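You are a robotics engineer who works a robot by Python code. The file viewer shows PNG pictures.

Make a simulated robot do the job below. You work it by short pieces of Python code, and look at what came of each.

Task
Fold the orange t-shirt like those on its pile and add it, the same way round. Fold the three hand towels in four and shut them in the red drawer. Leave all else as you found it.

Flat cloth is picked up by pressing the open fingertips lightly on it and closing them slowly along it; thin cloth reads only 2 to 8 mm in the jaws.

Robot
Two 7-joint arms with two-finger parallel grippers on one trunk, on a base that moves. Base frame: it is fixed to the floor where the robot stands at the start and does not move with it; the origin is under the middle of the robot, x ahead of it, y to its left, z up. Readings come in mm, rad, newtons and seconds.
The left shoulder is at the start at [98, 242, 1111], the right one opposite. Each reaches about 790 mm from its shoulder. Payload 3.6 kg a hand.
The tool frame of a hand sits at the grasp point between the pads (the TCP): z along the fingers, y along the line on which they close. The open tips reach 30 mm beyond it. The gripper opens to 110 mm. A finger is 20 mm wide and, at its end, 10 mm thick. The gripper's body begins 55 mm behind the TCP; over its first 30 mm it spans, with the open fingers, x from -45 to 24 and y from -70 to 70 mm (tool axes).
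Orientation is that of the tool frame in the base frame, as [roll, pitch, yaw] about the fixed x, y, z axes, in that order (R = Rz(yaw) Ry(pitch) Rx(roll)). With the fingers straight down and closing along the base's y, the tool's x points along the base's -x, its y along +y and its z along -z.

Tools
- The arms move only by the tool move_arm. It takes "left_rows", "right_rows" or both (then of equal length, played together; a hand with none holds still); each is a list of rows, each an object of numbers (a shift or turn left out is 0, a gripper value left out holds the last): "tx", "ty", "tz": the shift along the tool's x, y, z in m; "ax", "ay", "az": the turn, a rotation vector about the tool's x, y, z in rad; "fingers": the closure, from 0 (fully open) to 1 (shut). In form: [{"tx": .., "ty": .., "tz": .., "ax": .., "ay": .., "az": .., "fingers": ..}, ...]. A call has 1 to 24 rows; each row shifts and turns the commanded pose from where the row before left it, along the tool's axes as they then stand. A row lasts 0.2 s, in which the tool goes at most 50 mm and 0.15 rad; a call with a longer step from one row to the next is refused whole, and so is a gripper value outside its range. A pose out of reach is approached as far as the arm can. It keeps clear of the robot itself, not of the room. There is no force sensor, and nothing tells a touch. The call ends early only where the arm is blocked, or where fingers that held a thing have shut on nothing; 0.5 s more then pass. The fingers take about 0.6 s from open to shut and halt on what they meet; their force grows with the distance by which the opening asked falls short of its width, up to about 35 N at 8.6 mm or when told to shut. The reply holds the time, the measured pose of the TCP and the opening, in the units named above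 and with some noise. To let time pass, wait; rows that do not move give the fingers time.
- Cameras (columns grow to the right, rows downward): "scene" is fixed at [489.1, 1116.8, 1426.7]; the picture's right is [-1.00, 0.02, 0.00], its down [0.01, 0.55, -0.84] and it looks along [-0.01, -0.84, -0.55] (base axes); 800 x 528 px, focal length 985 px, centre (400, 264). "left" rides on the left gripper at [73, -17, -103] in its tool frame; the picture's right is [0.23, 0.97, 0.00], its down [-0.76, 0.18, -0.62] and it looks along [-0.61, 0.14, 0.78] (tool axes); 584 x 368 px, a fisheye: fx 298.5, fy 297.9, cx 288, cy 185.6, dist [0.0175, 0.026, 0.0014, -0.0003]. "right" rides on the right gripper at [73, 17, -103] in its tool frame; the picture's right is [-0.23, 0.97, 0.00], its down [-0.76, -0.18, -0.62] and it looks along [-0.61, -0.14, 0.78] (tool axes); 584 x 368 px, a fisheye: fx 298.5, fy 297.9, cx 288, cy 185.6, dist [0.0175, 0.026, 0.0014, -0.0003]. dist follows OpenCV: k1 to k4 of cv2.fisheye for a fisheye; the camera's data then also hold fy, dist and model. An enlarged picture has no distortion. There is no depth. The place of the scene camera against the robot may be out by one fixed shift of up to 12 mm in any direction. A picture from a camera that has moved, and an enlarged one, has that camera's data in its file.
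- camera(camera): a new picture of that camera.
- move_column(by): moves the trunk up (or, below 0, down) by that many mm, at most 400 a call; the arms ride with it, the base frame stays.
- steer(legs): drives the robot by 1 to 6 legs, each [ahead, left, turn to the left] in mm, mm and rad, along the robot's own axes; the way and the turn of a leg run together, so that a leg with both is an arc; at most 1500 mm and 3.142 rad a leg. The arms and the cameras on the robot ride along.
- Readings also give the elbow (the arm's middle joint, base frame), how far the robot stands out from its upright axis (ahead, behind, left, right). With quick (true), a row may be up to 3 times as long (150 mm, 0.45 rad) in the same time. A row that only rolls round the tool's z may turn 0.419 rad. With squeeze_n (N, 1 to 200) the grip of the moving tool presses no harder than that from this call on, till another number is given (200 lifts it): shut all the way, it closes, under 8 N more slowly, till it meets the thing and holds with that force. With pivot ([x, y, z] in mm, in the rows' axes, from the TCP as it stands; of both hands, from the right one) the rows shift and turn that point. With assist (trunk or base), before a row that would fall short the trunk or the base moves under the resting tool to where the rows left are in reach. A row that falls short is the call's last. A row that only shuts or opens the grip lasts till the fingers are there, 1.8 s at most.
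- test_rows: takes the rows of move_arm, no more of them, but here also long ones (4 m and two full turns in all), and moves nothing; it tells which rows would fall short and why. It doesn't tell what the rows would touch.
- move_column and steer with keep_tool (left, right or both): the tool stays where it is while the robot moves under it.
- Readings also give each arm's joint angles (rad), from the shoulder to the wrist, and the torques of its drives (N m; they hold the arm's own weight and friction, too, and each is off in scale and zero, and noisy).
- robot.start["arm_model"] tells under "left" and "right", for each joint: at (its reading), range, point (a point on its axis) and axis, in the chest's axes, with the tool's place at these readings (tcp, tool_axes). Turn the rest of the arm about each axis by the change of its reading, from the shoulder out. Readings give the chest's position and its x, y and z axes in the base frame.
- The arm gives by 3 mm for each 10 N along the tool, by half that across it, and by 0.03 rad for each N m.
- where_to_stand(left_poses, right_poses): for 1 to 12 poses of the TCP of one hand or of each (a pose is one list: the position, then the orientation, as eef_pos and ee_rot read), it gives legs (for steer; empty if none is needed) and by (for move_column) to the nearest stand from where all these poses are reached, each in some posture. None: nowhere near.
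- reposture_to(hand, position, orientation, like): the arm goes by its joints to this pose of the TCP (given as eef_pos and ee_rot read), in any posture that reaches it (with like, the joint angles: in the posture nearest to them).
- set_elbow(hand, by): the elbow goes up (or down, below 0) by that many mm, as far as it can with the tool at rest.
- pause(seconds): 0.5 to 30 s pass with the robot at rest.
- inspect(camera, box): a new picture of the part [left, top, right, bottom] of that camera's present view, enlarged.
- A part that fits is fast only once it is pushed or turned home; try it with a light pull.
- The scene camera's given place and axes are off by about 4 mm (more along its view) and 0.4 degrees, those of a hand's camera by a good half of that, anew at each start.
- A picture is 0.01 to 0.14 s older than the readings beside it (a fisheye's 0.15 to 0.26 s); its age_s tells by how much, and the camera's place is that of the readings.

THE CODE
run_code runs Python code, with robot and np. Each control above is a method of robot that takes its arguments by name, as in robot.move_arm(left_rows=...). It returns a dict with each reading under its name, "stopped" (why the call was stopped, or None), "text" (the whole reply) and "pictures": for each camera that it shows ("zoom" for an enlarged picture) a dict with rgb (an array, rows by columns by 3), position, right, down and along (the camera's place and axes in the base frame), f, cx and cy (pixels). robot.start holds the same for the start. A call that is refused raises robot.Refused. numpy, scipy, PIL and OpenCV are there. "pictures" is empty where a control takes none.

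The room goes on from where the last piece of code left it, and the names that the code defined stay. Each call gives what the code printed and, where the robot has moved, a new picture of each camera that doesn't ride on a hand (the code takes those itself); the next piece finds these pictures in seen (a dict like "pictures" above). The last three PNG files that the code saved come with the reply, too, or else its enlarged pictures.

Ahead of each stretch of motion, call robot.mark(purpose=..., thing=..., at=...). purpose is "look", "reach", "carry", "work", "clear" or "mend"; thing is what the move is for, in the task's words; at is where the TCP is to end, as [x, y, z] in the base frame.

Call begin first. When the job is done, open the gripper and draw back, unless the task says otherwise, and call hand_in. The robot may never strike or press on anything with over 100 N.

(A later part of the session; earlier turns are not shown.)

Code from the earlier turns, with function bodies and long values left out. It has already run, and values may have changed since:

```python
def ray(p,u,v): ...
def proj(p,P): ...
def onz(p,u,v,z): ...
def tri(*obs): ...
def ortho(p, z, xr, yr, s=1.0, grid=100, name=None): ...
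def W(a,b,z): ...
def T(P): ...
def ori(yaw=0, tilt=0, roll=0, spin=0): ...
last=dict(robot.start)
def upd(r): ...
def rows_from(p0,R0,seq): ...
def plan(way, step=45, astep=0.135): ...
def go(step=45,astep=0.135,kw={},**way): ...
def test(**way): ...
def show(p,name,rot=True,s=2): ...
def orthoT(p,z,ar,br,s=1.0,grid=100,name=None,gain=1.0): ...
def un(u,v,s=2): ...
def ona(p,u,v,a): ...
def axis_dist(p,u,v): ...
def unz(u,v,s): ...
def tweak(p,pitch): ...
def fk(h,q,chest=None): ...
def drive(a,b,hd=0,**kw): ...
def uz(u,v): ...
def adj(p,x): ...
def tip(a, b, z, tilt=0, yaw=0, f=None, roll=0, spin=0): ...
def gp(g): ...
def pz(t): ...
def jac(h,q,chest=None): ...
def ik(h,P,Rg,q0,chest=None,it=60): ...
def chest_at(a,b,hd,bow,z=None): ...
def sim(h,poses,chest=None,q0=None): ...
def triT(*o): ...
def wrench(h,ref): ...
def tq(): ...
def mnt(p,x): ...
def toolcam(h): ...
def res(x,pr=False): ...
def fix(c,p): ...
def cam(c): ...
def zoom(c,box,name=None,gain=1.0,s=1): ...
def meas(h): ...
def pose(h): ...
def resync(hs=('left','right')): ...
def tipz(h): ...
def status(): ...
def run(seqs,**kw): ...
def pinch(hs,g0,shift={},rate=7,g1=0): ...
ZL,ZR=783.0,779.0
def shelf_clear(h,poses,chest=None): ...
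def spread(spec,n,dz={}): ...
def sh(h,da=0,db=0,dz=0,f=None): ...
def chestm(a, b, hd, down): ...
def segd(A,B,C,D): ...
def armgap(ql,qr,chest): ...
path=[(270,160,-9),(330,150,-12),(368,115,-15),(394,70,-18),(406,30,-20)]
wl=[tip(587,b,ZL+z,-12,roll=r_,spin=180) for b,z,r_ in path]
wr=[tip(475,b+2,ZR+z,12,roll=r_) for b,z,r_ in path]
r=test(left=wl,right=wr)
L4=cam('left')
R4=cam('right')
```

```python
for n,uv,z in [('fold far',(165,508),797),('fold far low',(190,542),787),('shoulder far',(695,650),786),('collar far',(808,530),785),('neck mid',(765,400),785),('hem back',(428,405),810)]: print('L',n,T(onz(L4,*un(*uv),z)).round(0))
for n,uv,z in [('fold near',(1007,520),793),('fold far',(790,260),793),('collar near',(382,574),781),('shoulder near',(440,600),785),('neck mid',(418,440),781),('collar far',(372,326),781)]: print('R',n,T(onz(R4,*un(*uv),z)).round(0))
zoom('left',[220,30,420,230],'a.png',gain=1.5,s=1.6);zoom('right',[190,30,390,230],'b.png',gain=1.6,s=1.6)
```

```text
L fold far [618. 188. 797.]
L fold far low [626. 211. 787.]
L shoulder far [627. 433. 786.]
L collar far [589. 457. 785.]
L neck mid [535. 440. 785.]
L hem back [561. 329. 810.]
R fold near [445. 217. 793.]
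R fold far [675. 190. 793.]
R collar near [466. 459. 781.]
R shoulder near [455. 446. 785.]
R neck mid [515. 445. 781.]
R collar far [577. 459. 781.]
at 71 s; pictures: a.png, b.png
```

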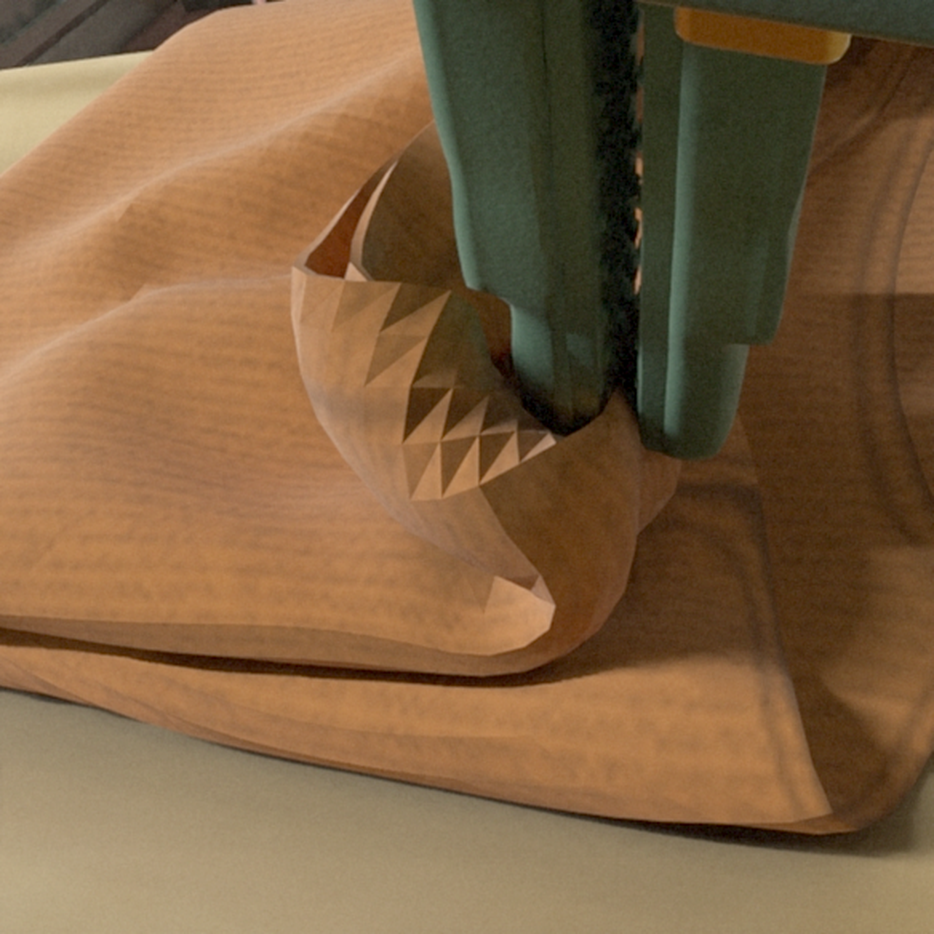

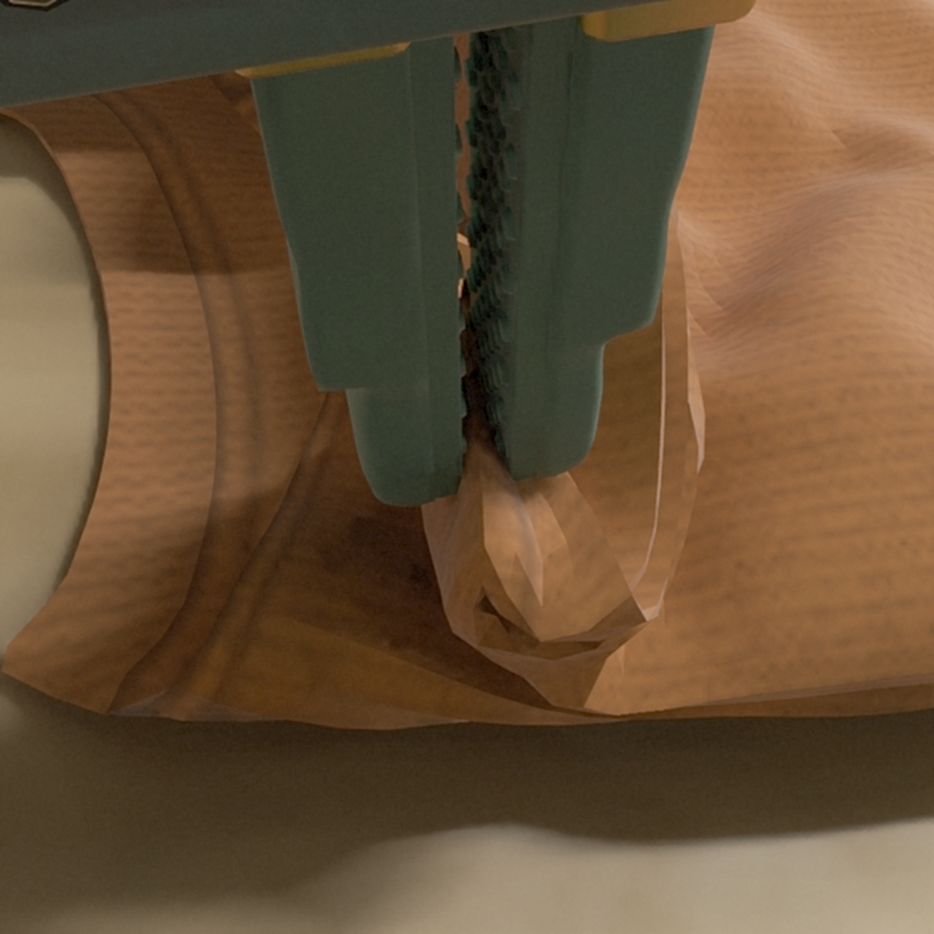

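```python
path=[(409,28,-16,gp(20)),(424,26,-8,None),(446,25,-2,None),(452,60,0,None)]
wl=[tip(587,b,ZL+z,-12,roll=r_,spin=180,f=f) for b,z,r_,f in path];wr=[tip(475,b+2,ZR+z,12,roll=r_,f=f) for b,z,r_,f in path]
r=test(left=wl,right=wr)
if 'every row' in r['text']:
    robot.mark(purpose='clear',thing='orange t-shirt',at=wl[-1][0].round().tolist())
    go(left=wl,right=wr,step=[20,14,14,35],astep=0.1);status()
L4=cam('left');R4=cam('right');show(L4,'a.png');show(R4,'b.png')
```

```text
every row is in reach
left tip [586.3 452.5 843.1] lag [-0.7  0.5  0.1] z [-0.21 -0.   -0.98] gap 20.2 elb [ 387.  606. 1037.] wr [ 631.  452. 1061.] q [ 1.21  0.21 -1.1   1.26  2.02 -2.39 -1.57]
right tip [474.1 455.1 839.6] lag [-1.   1.   0.6] z [ 0.21  0.   -0.98] gap 20.0 elb [ 510.  182. 1110.] wr [ 427.  454. 1057.] q [ 1.52 -0.17 -1.76  1.51  1.73 -1.79  2.55]
base [113. 248.] 0.241 chest [ 167.  261. 1181.] bow 8.8 trunk [-295.0, 468.0] t 73.1 stopped None
at 73 s; pictures: scene, a.png, b.png
```

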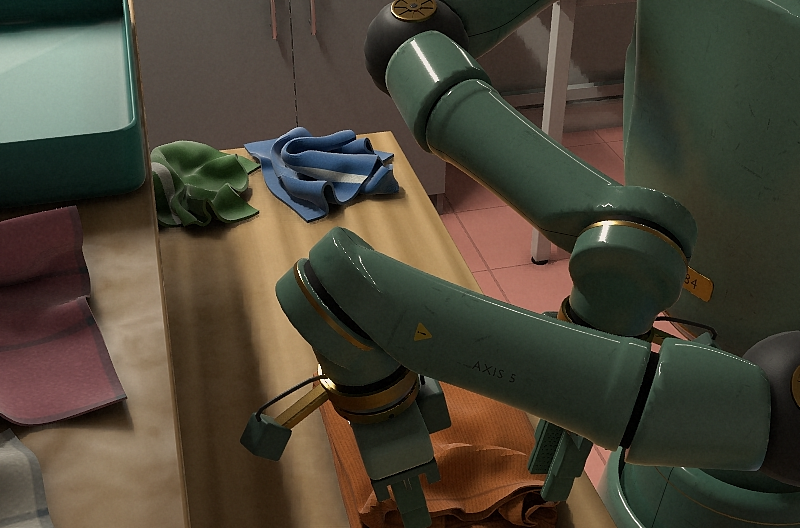

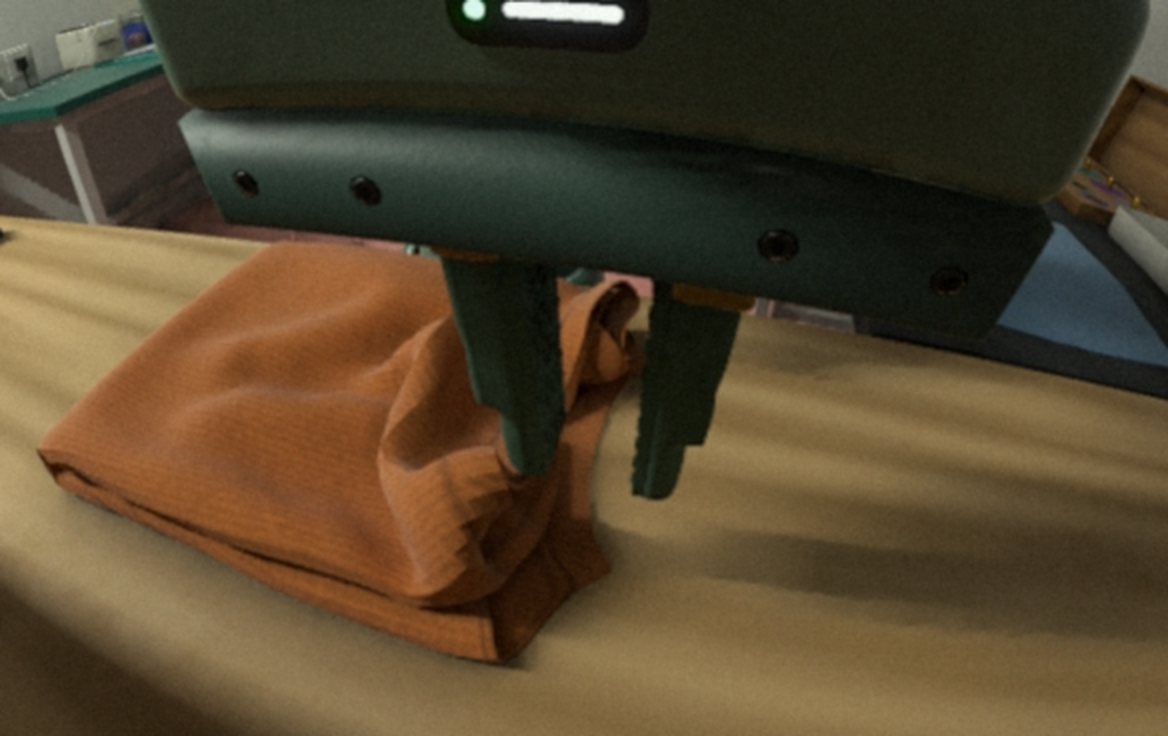

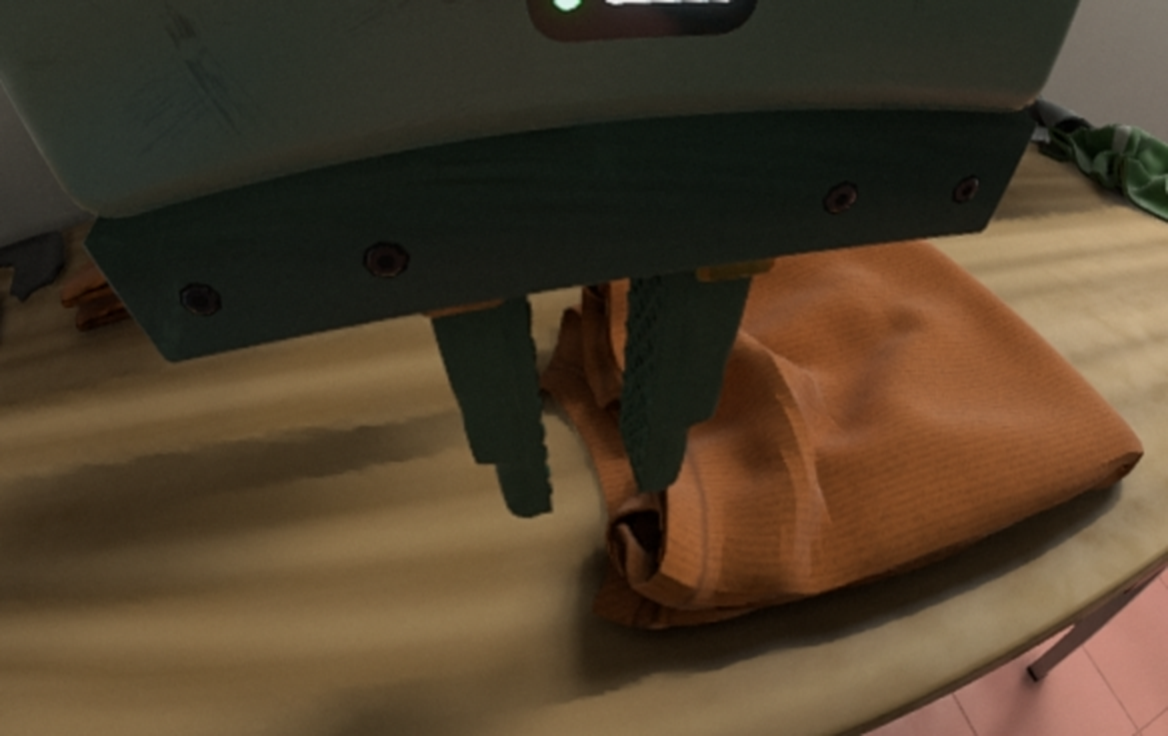

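```python
wl=[tip(560,430,ZL+62,-5,spin=130,f=gp(70)),tip(537,408,ZL+45,0,spin=90,f=gp(84)),tip(537,408,ZL+18,0,spin=90),tip(537,408,ZL+8,0,spin=90)]
wr=[tip(490,320,ZR+66,8,spin=-35,f=gp(70)),tip(535,252,ZR+45,0,spin=-90,f=gp(84)),tip(535,252,ZR+16,0,spin=-90),tip(535,252,ZR+4,0,spin=-90)]
sq=plan(dict(left=wl,right=wr),step=[45,45,20,8])
ql=np.array(last['left_joint angles']);qr=np.array(last['right_joint angles'])
def handpts(P,R):
    pts=[(x,y,z) for x in (-45,24) for y in (-70,0,70) for z in (-55,-85)]+[(x,y,-103) for x in (60,88) for y in (-30,30)]+[(0,y,z) for y in (-55,55) for z in (30,-10)]
    return P+np.array(pts)@R.T
def handgap(sq):
    return [round(float(np.linalg.norm(handpts(*l[:2])[:,None]-handpts(*r[:2])[None],axis=2).min())) for l,r in zip(sq['left'],sq['right'])]
print(handgap(sq))
r=test(left=wl,right=wr)
```

```text
[49, 41, 36, 33, 33, 36, 39, 39, 40, 42, 45, 49, 54, 59, 66, 66, 66, 66, 67]
every row is in reach
at 73 s; pictures: scene
```

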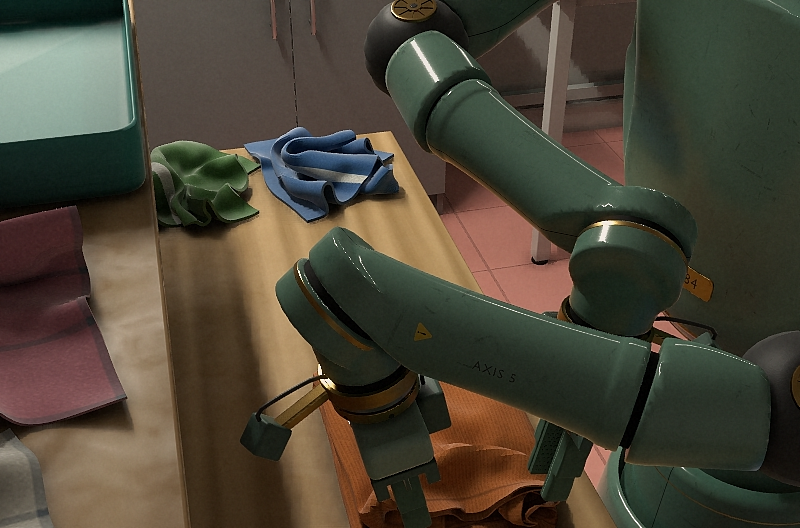

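```python
wl=[tip(592,445,ZL+62,-12,spin=160,f=gp(40)),tip(565,425,ZL+58,-5,spin=118,f=gp(70)),tip(537,408,ZL+45,0,spin=90,f=gp(84)),tip(537,408,ZL+18,0,spin=90),tip(537,408,ZL+8,0,spin=90)]
wr=[tip(478,345,ZR+66,11,spin=-15,f=gp(40)),tip(510,262,ZR+58,6,spin=-58,f=gp(70)),tip(535,252,ZR+42,0,spin=-90,f=gp(84)),tip(535,252,ZR+16,0,spin=-90),tip(535,252,ZR+4,0,spin=-90)]
sq=plan(dict(left=wl,right=wr),step=[45,45,45,20,8],astep=0.145);print(handgap(sq))
robot.mark(purpose='reach',thing='orange t-shirt',at=wl[-1][0].round().tolist())
run(sq);status()
L4=cam('left');R4=cam('right');show(L4,'a.png');show(R4,'b.png')
```

```text
[62, 75, 82, 82, 82, 82, 82, 83, 86, 79, 73, 69, 66, 66, 66, 66, 67]
left tip [536.6 408.  793.1] lag [-0.5  0.1  2.1] z [ 0. -0. -1.] gap 84.2 elb [ 357.  637. 1016.] wr [ 535.  408. 1013.] q [ 1.13  0.34 -1.35  1.65  1.66 -1.97  0.07]
right tip [535.  253.1 787.1] lag [-0.2  1.1  4.1] z [ 0.01 -0.   -1.  ] gap 83.9 elb [ 530.  -30. 1069.] wr [ 533.  252. 1007.] q [ 1.34  0.52 -1.68  1.87  1.66 -1.67  0.59]
base [113. 248.] 0.241 chest [ 166.  261. 1182.] bow 8.7 trunk [-295.0, 468.0] t 77.2 stopped None
at 77 s; pictures: scene, a.png, b.png
```

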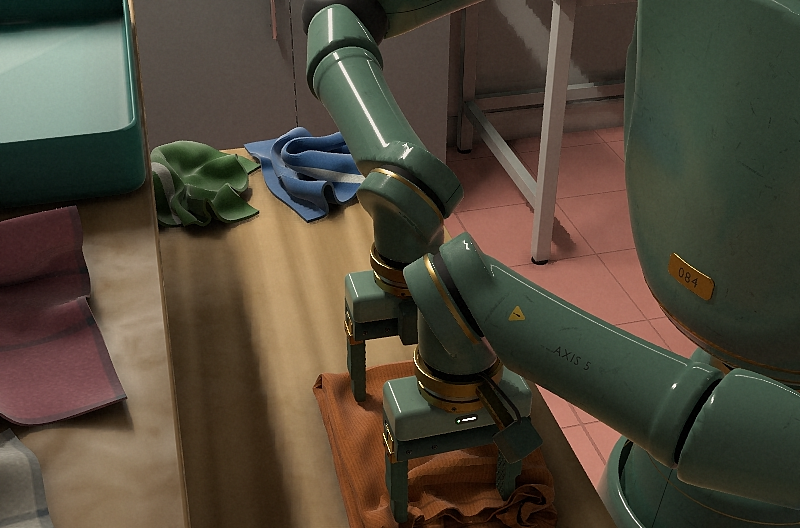

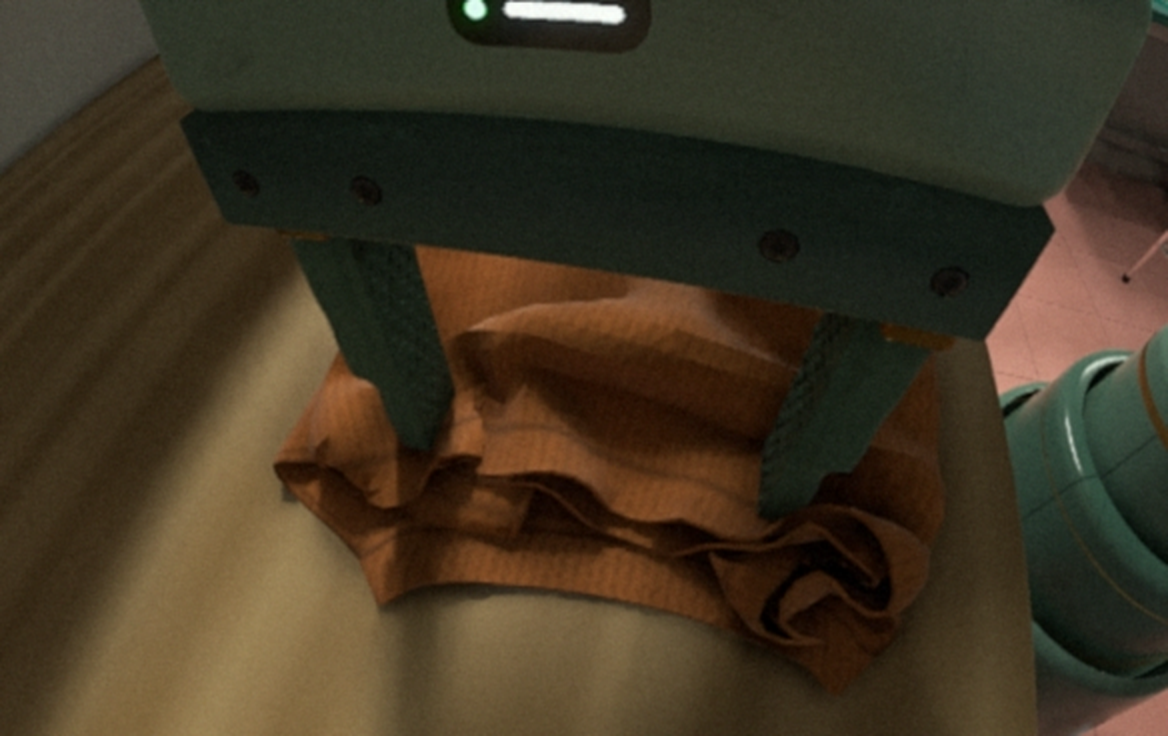

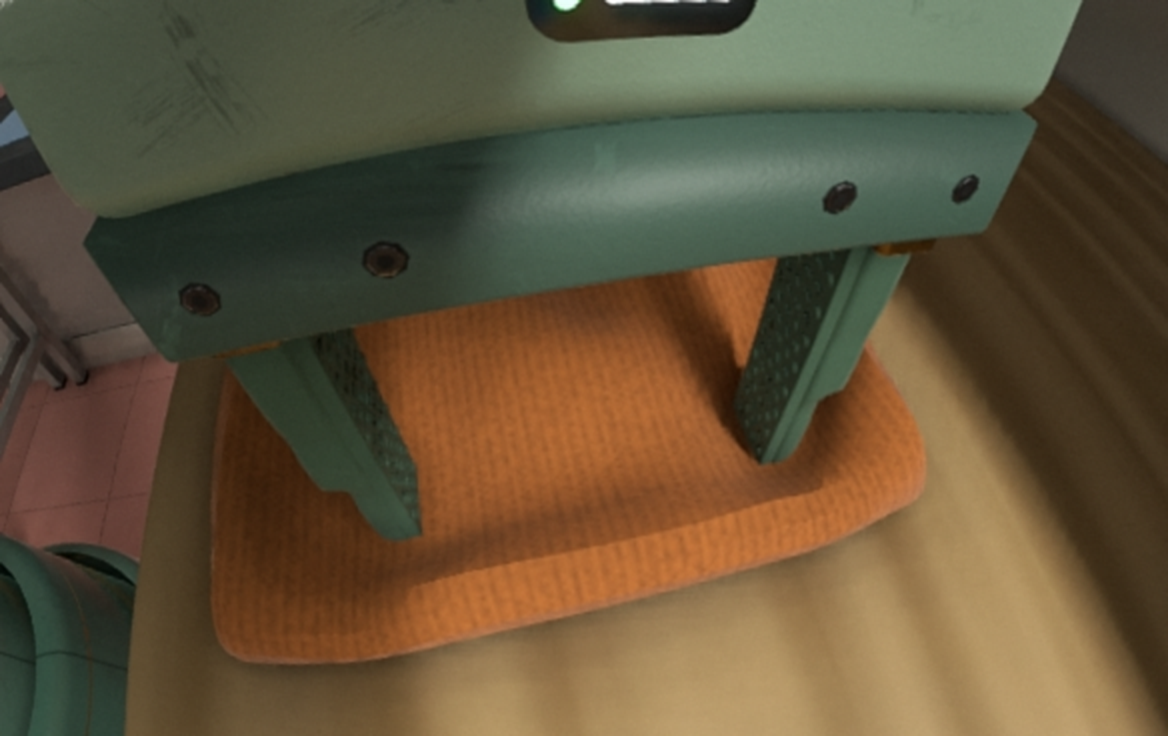

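```python
print('R packet',[T(onz(R4,*un(*uv),790)).round(0) for uv in [(212,560),(218,420),(925,470)]],'edge',[T(onz(R4,*un(*uv),777.5)).round(0) for uv in [(127,700),(172,390)]])
print('L packet',[T(onz(L4,*un(*uv),795)).round(0) for uv in [(943,510),(936,380),(275,465)]],'edge',[T(onz(L4,*un(*uv),782)).round(0) for uv in [(1035,700),(988,360)]])
wl=[sh('left',-73,-10,0)];wr=[sh('right',-72,-10,1.5)]
robot.mark(purpose='carry',thing='orange t-shirt',at=wl[-1][0].round().tolist())
r=test(left=wl,right=wr)
if 'every row' in r['text']: go(left=wl,right=wr,step=19);status()
L4=cam('left');R4=cam('right');show(L4,'a.png');show(R4,'b.png')
```

```text
R packet [array([436., 244., 790.]), array([432., 288., 790.]), array([621., 228., 790.])] edge [array([402., 212., 778.]), array([402., 315., 778.])]
L packet [array([444., 409., 795.]), array([441., 364., 795.]), array([624., 435., 795.])] edge [array([410., 455., 782.]), array([410., 338., 782.])]
every row is in reach
left tip [464.6 397.6 792.9] lag [ 0.4 -0.3  1.9] z [ 0.01 -0.   -1.  ] gap 84.2 elb [ 335.  658. 1006.] wr [ 463.  399. 1013.] q [ 1.08  0.43 -1.42  1.94  1.65 -2.02  0.3 ]
right tip [464.  242.7 787.6] lag [0.9 0.7 3.1] z [ 0.01 -0.   -1.  ] gap 83.9 elb [ 525.  -35. 1059.] wr [ 462.  243. 1008.] q [ 1.3   0.53 -1.74  2.1   1.59 -1.74  0.85]
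base [113. 248.] 0.241 chest [ 166.  261. 1182.] bow 8.7 trunk [-295.0, 468.0] t 78.4 stopped None
at 78 s; pictures: scene, a.png, b.png
```

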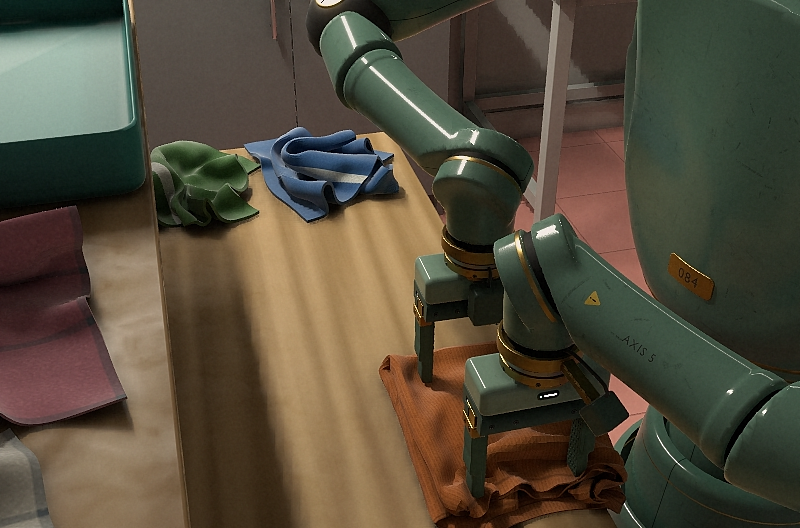

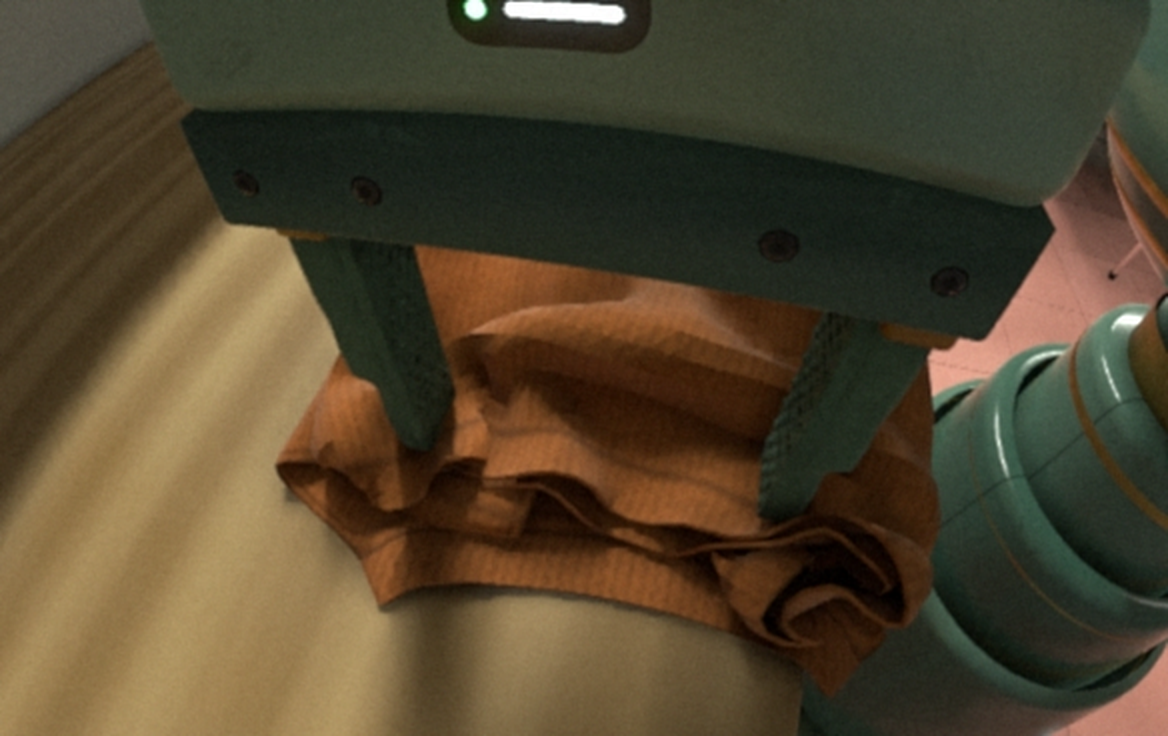

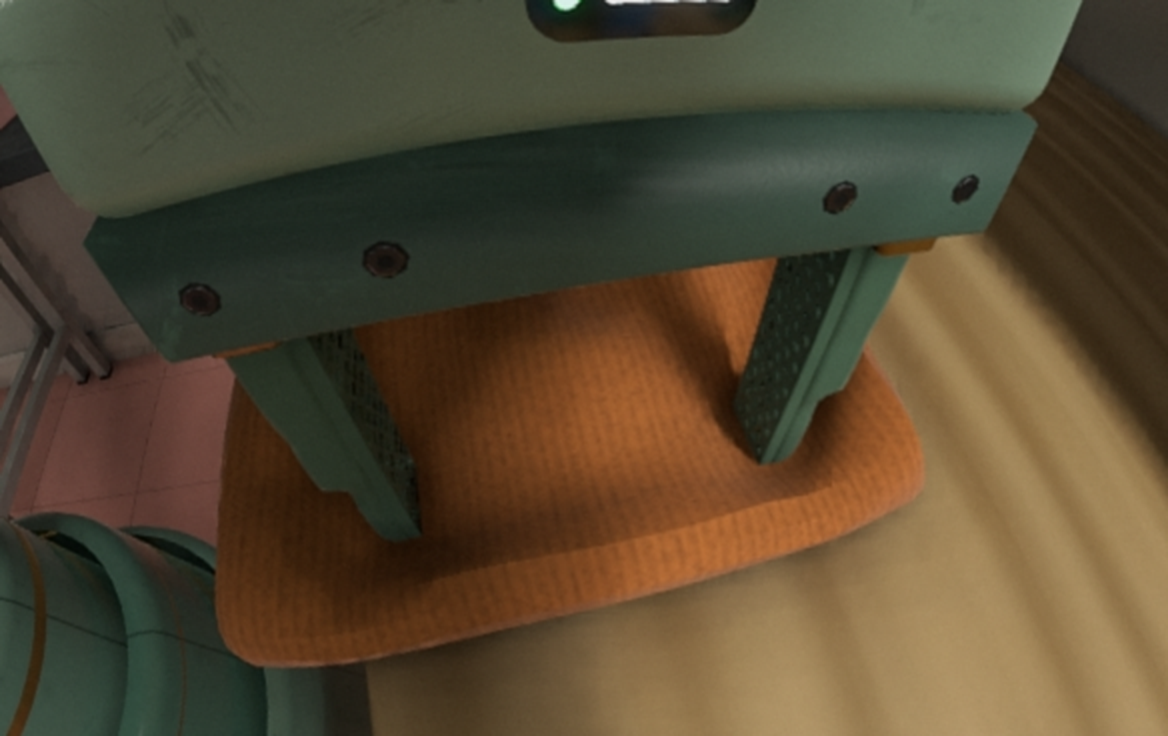

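```python
robot.mark(purpose='reach',thing='orange t-shirt',at=W(345,400,800).round().tolist())
go(left=[sh('left',0,0,25),sh('left',-8,10,75)],right=[sh('right',0,0,28),sh('right',0,10,80)],step=[25,45])
r=drive(-75,275,0);resync();status()
c=chestm(-75,275,0,205)
BL,BR=400,236
ql=sim('left',[tip(345,BL,800,60,spin=90),tip(402,BL,786,70,spin=90),tip(400,BL,930,35,spin=90),tip(514,BL,805,-20,spin=90),tip(560,BL,805,-5,spin=90)],c)
qr=sim('right',[tip(345,BR,800,60,spin=-90),tip(402,BR,786,70,spin=-90),tip(400,BR,930,35,spin=-90),tip(514,BR,805,-20,spin=-90),tip(560,BR,805,-5,spin=-90)],c)
L4=cam('left');R4=cam('right');show(L4,'a.png');show(R4,'b.png')
```

```text
left tip [297.4 346.  866.1] lag [0. 0. 0.] z [-0.  0. -1.] gap 84.2 elb [ 267.  632. 1060.] wr [ 298.  346. 1086.] q [ 1.29  0.48 -1.43  2.09  1.92 -2.1   0.46]
right tip [266.6 193.5 864.4] lag [0. 0. 0.] z [-0. -0. -1.] gap 83.9 elb [ 279.  -94. 1115.] wr [ 267.  194. 1085.] q [ 1.51  0.5  -1.7   2.2   1.85 -1.81  0.96]
base [-71. 275.] -0.007 chest [ -18.  275. 1182.] bow 8.8 trunk [-295.0, 468.0] t 82.5 stopped None
left [319. 400. 815.] err 0 worst 2 q [ 1.1   0.64 -1.81  2.5   0.59 -2.44  1.03] elb [229. 680. 907.] wr [155. 400. 910.] d 245.0
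left [374. 400. 796.] err 0 worst 0 q [ 1.25  0.61 -1.97  2.29  0.35 -2.21  1.05] elb [255. 674. 933.] wr [195. 400. 861.] d 302.0
left [383. 400. 955.] err 0 worst 0 q [ 1.66  0.65 -1.32  2.41  1.83 -2.32  0.89] elb [ 295.  683. 1053.] wr [ 274.  400. 1110.] d 269.0
left [524. 400. 833.] err 0 worst 0 q [ 1.56  0.17 -1.25  0.82  2.31 -2.4  -0.03] elb [ 336.  541. 1017.] wr [ 589.  400. 1012.] d 574.0
left [563. 400. 835.] err 0 worst 0 q [ 1.53  0.2  -1.17  0.93  1.94 -2.15 -0.17] elb [ 334.  553. 1010.] wr [ 579.  400. 1024.] d 563.0
right [319. 236. 815.] err 0 worst 0 q [ 1.71  0.01 -2.25  2.31  1.5  -2.7   2.02] elb [ 341.   53. 1036.] wr [154. 236. 910.] d 296.0
right [374. 236. 796.] err 0 worst 0 q [ 1.68  0.03 -2.34  2.12  1.16 -2.54  1.84] elb [ 339.   44. 1024.] wr [195. 236. 861.] d 345.0
right [383. 236. 955.] err 0 worst 0 q [ 2.15  0.33 -1.78  2.23  1.75 -1.82  0.95] elb [ 322.  -40. 1181.] wr [ 274.  236. 1110.] d 316.0
right [524. 236. 833.] err 0 worst 0 q [ 1.71 -0.13 -1.68  0.46  2.54 -2.13 -0.24] elb [ 336.  101. 1051.] wr [ 589.  236. 1012.] d 598.0
right [563. 236. 835.] err 0 worst 0 q [ 1.75 -0.04 -1.73  0.66  2.28 -1.8  -0.31] elb [ 342.   75. 1063.] wr [ 579.  236. 1024.] d 587.0
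at 82 s; pictures: scene, a.png, b.png
```

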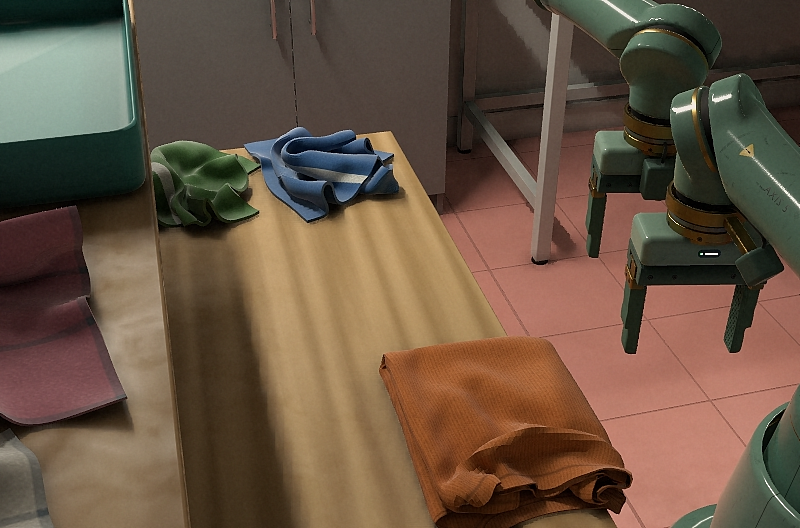

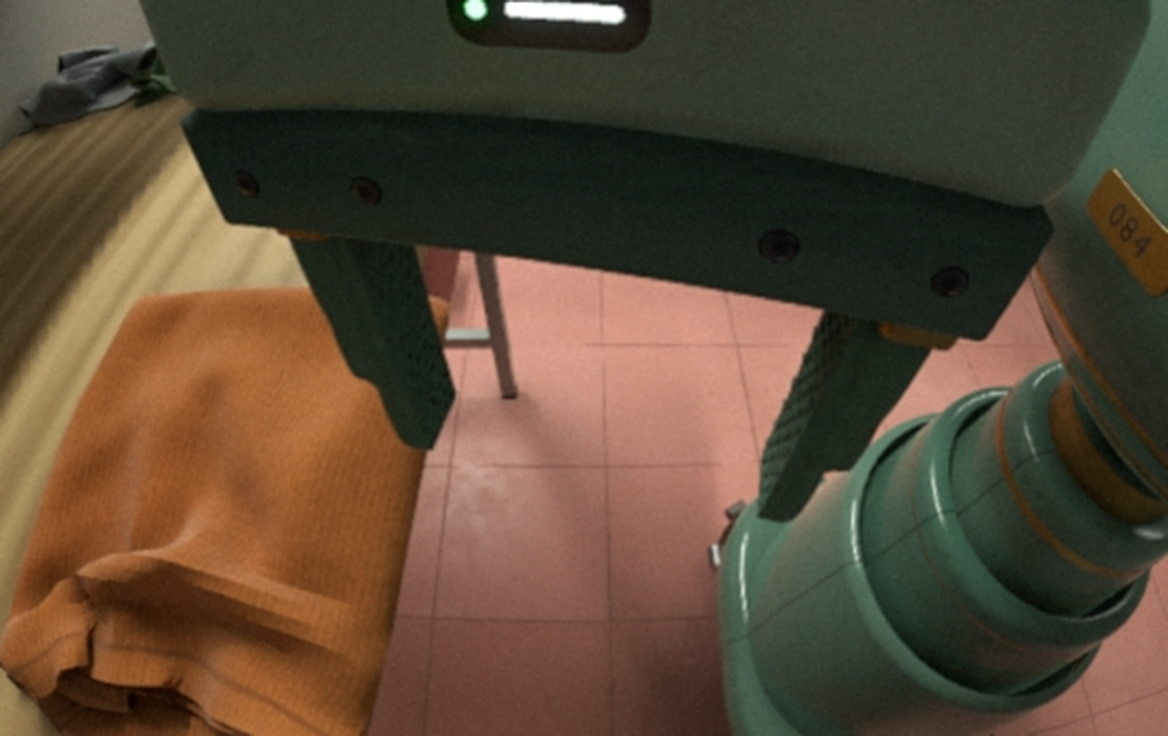

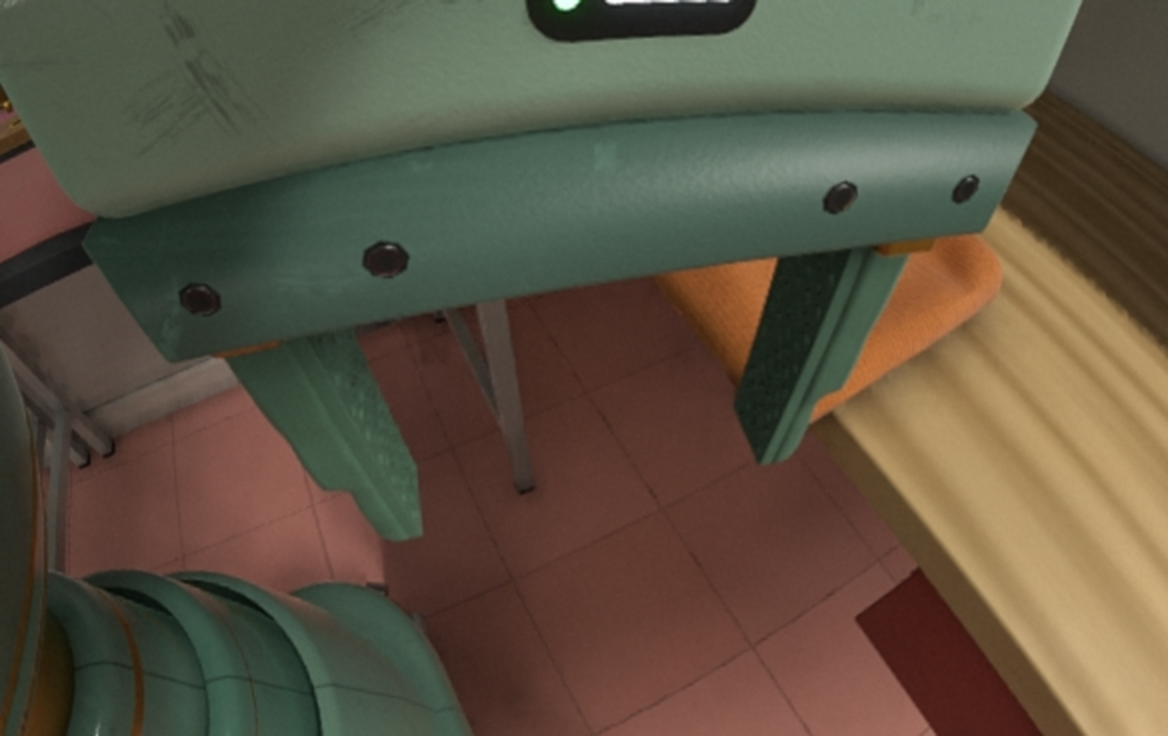

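```python
wl=[tip(315,385,845,30,spin=90),tip(345,BL,802,64,spin=90)];wr=[tip(300,220,843,30,spin=-90),tip(342,BR,798,64,spin=-90)]
r=test(left=wl+[tip(400,BL,790,72,spin=90)],right=wr+[tip(395,BR,786,72,spin=-90)])
if 'every row' in r['text']: go(left=wl,right=wr);status()
L4=cam('left');R4=cam('right');show(L4,'a.png');show(R4,'b.png')
```

```text
every row is in reach
left tip [344.8 400.5 802. ] lag [-0.3  0.4 -0.2] z [ 0.9   0.   -0.43] gap 84.2 elb [186. 674. 981.] wr [146. 400. 897.] q [ 0.94  0.62 -1.92  2.15  0.16 -2.04  0.96]
right tip [341.3 236.4 797.8] lag [-0.7  0.4 -0.2] z [ 0.9   0.   -0.44] gap 83.9 elb [ 263.    1. 1013.] wr [143. 236. 894.] q [ 1.22  0.18 -2.2   1.98  0.74 -2.38  1.47]
base [-70. 275.] -0.007 chest [ -18.  275. 1182.] bow 8.7 trunk [-295.0, 468.0] t 84.9 stopped None
at 85 s; pictures: scene, a.png, b.png
```

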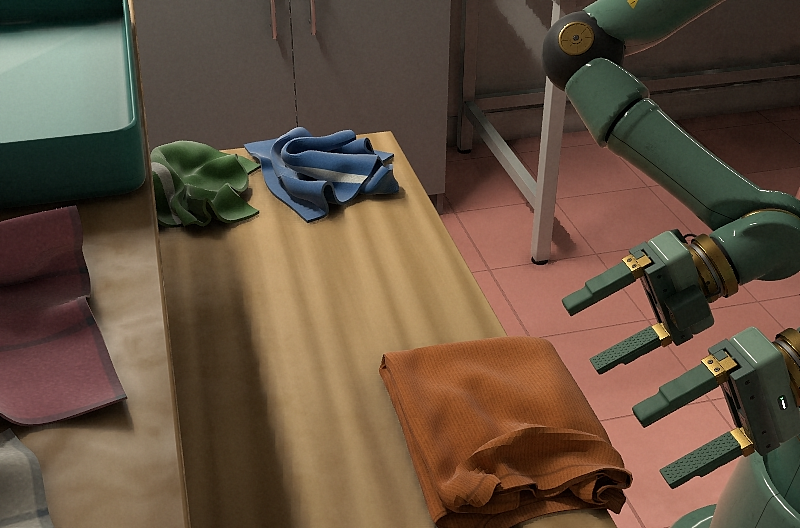

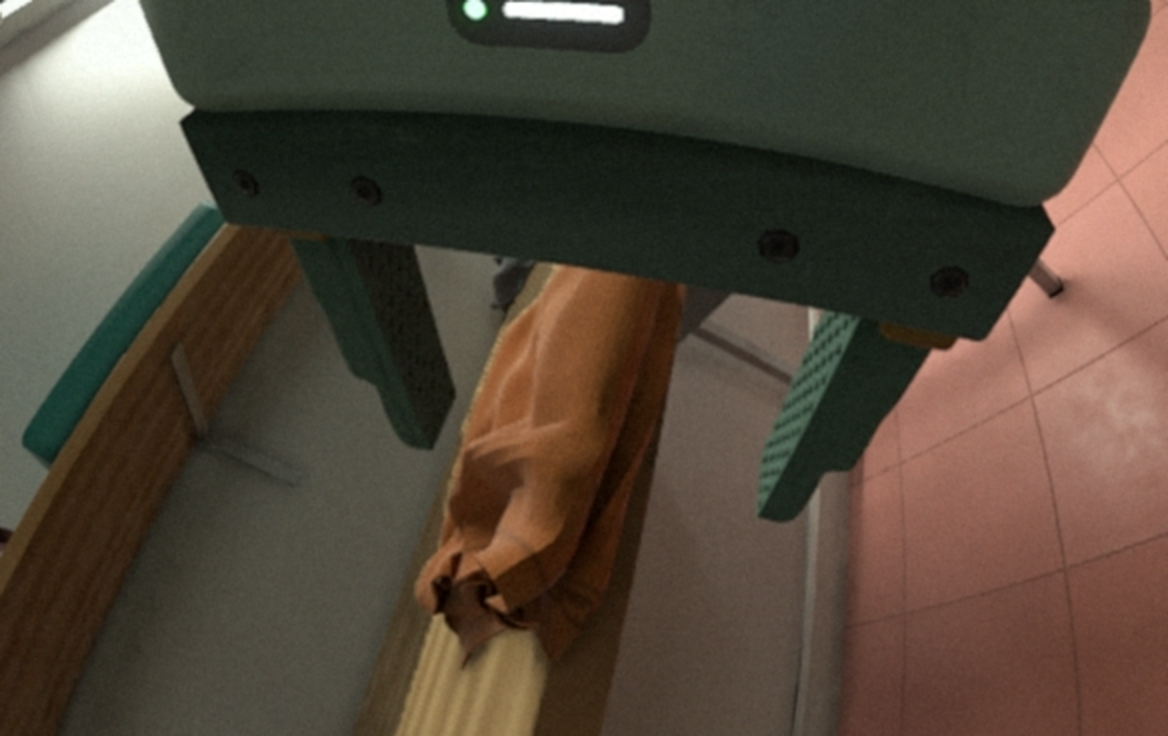

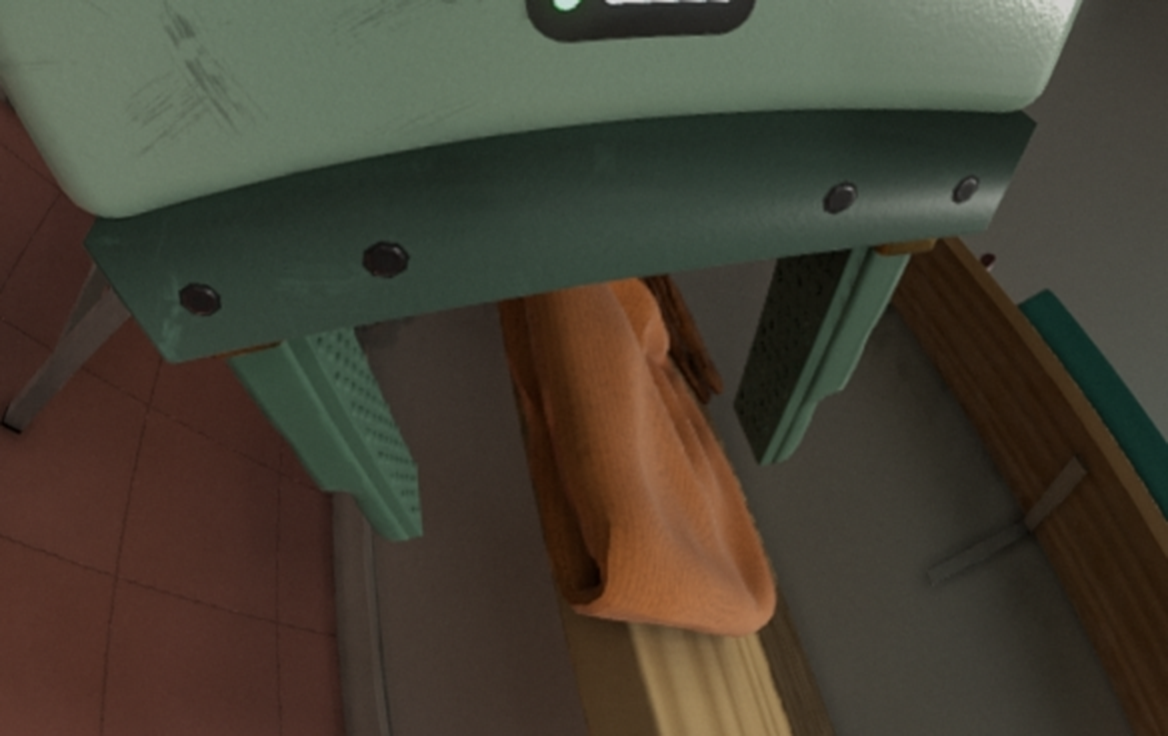

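```python
Za=zoom('left',[220,20,400,240],'a.png',gain=1.6,s=1.7);Zb=zoom('right',[180,30,370,230],'b.png',gain=1.5,s=1.7);Zs=zoom('scene',[500,320,660,528],'c.png',gain=1.4,s=1.6)
print(Zs['rgb'].shape)
print('L edge',[ona(L4,*un(*uv),407) for uv in [(548,668),(534,730),(620,660),(603,730)]])
print('R edge',[ona(R4,*un(*uv),407) for uv in [(630,628),(654,730),(565,625),(588,730)]])
```

```text
(528, 800, 3)
L edge [array([407., 448., 780.]), array([407., 469., 779.]), array([407., 438., 755.]), array([407., 463., 756.])]
R edge [array([407., 210., 774.]), array([407., 175., 773.]), array([407., 219., 751.]), array([407., 181., 751.])]
at 85 s; pictures: a.png, b.png, c.png
```

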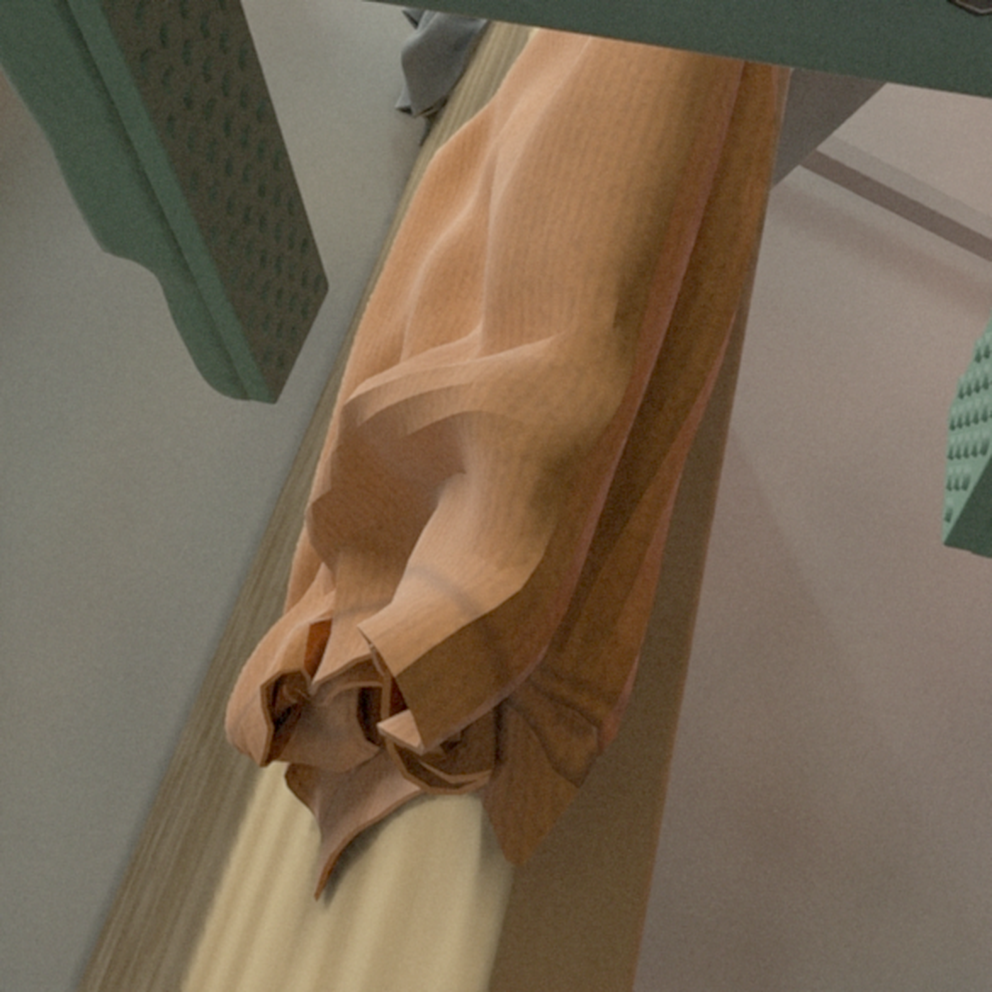

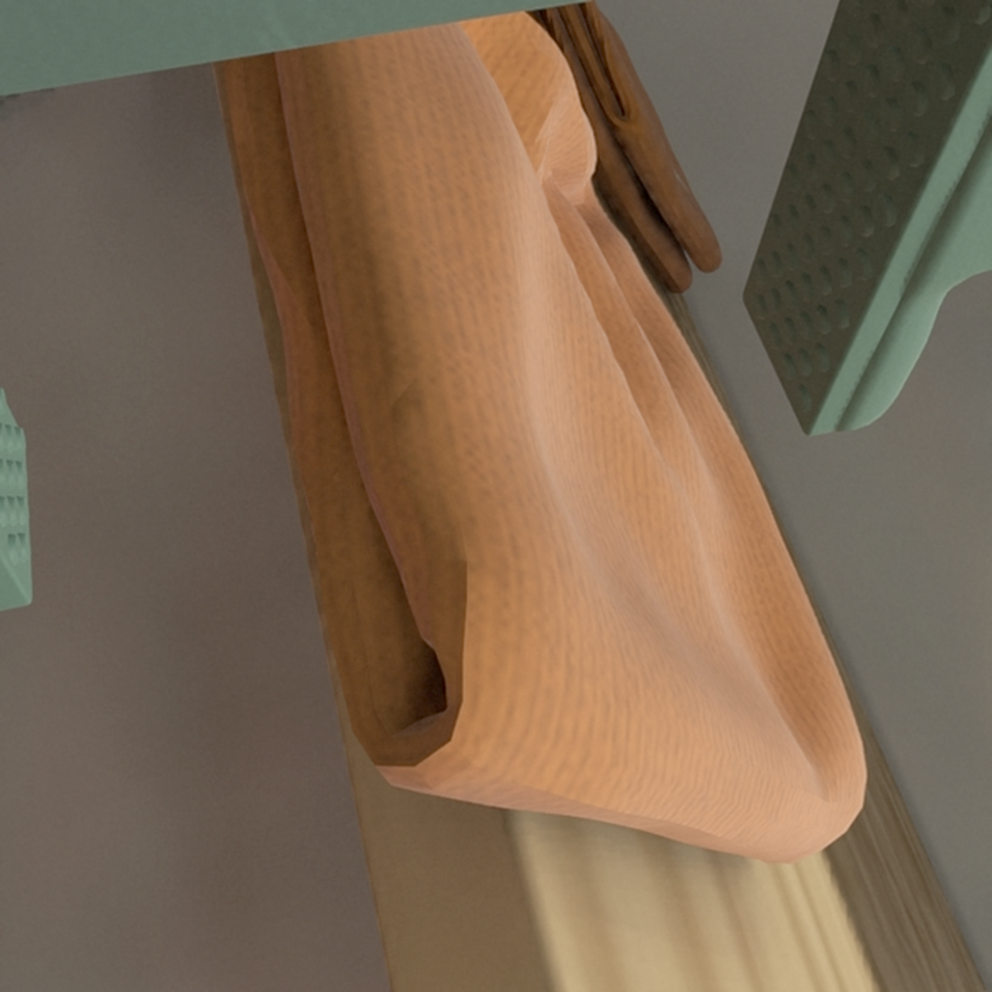

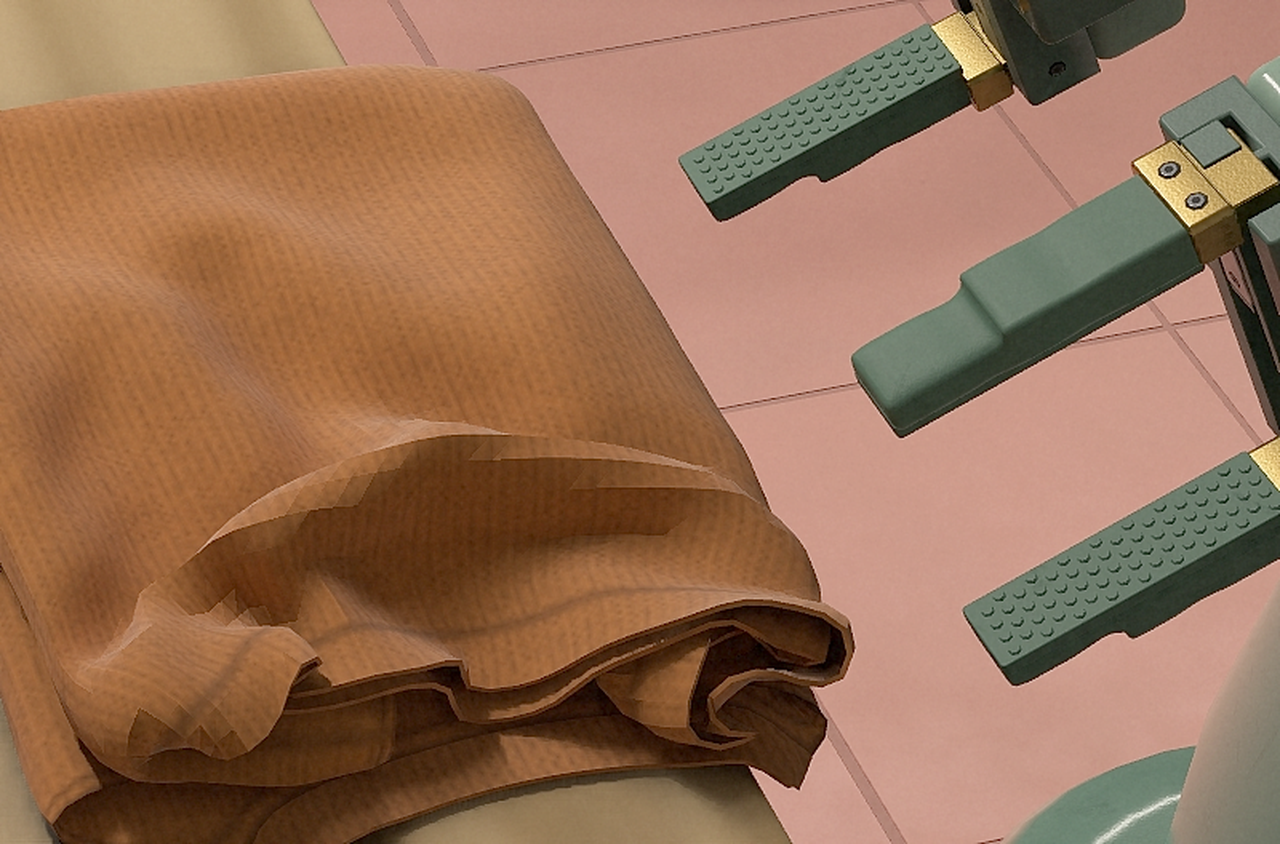

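```python
def zs(u,v,s): return (u+0.5)/s-0.5,(v+0.5)/s-0.5
print('collar tip',triT((Za,*unz(520,868,1.7)),(Zs,*zs(800,790,1.6))))
print('shoulder corner',triT((Za,*unz(603,750,1.7)),(Zs,*zs(826,718,1.6))))
print('hem corner',triT((Za,*unz(425,752,1.7)),(Zs,*zs(845,678,1.6))))
print('table edge scene',T(onz(Zs,*zs(788,840,1.6),777)).round(0),T(onz(Zs,*zs(320,10,1.6),777)).round(0))
print('packet edge',[T(onz(Zs,*zs(*uv,1.6),780)).round(0) for uv in [(530,100),(720,410),(818,580)]])
print('R lower corner',[ona(Zb,*unz(360,745,1.7),a) for a in (370,380,390)],[ona(Zb,*unz(315,540,1.7),a) for a in (370,380,390)])
print('L lower',[ona(Za,*unz(640,650,1.7),a) for a in (370,380,390)])
for h,uv,g in (('left',(963,607),-42),('right',(679,160),42)):
    p,R=meas(h);P=p+R@np.array([-10 if h=='left' else 10,g,30]);print(h,T(P).round(1),np.array(proj(Zs,P))*1.6,uv)
```

```text
collar tip (array([399.1, 448.6, 780. ]), [2.9, 2.9])
shoulder corner (array([384.3, 431.9, 778.2]), [1.2, 1.2])
hem corner (array([387.5, 440.5, 801.8]), [2.5, 2.5])
table edge scene [407. 462. 777.] [405. 164. 777.]
packet edge [array([366., 218., 780.]), array([367., 340., 780.]), array([369., 397., 780.])]
R lower corner [array([370., 217., 770.]), array([380., 221., 765.]), array([390., 224., 761.])] [array([370., 246., 769.]), array([380., 251., 765.]), array([390., 256., 760.])]
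L lower [array([370., 421., 783.]), array([380., 417., 778.]), array([390., 413., 774.])]
left [326.6 390.5 764.1] [967.94119317 577.79064761] (963, 607)
right [322.9 226.5 760.1] [688.83591665 152.53016022] (679, 160)
at 85 s; pictures: none, as the robot has not moved
```

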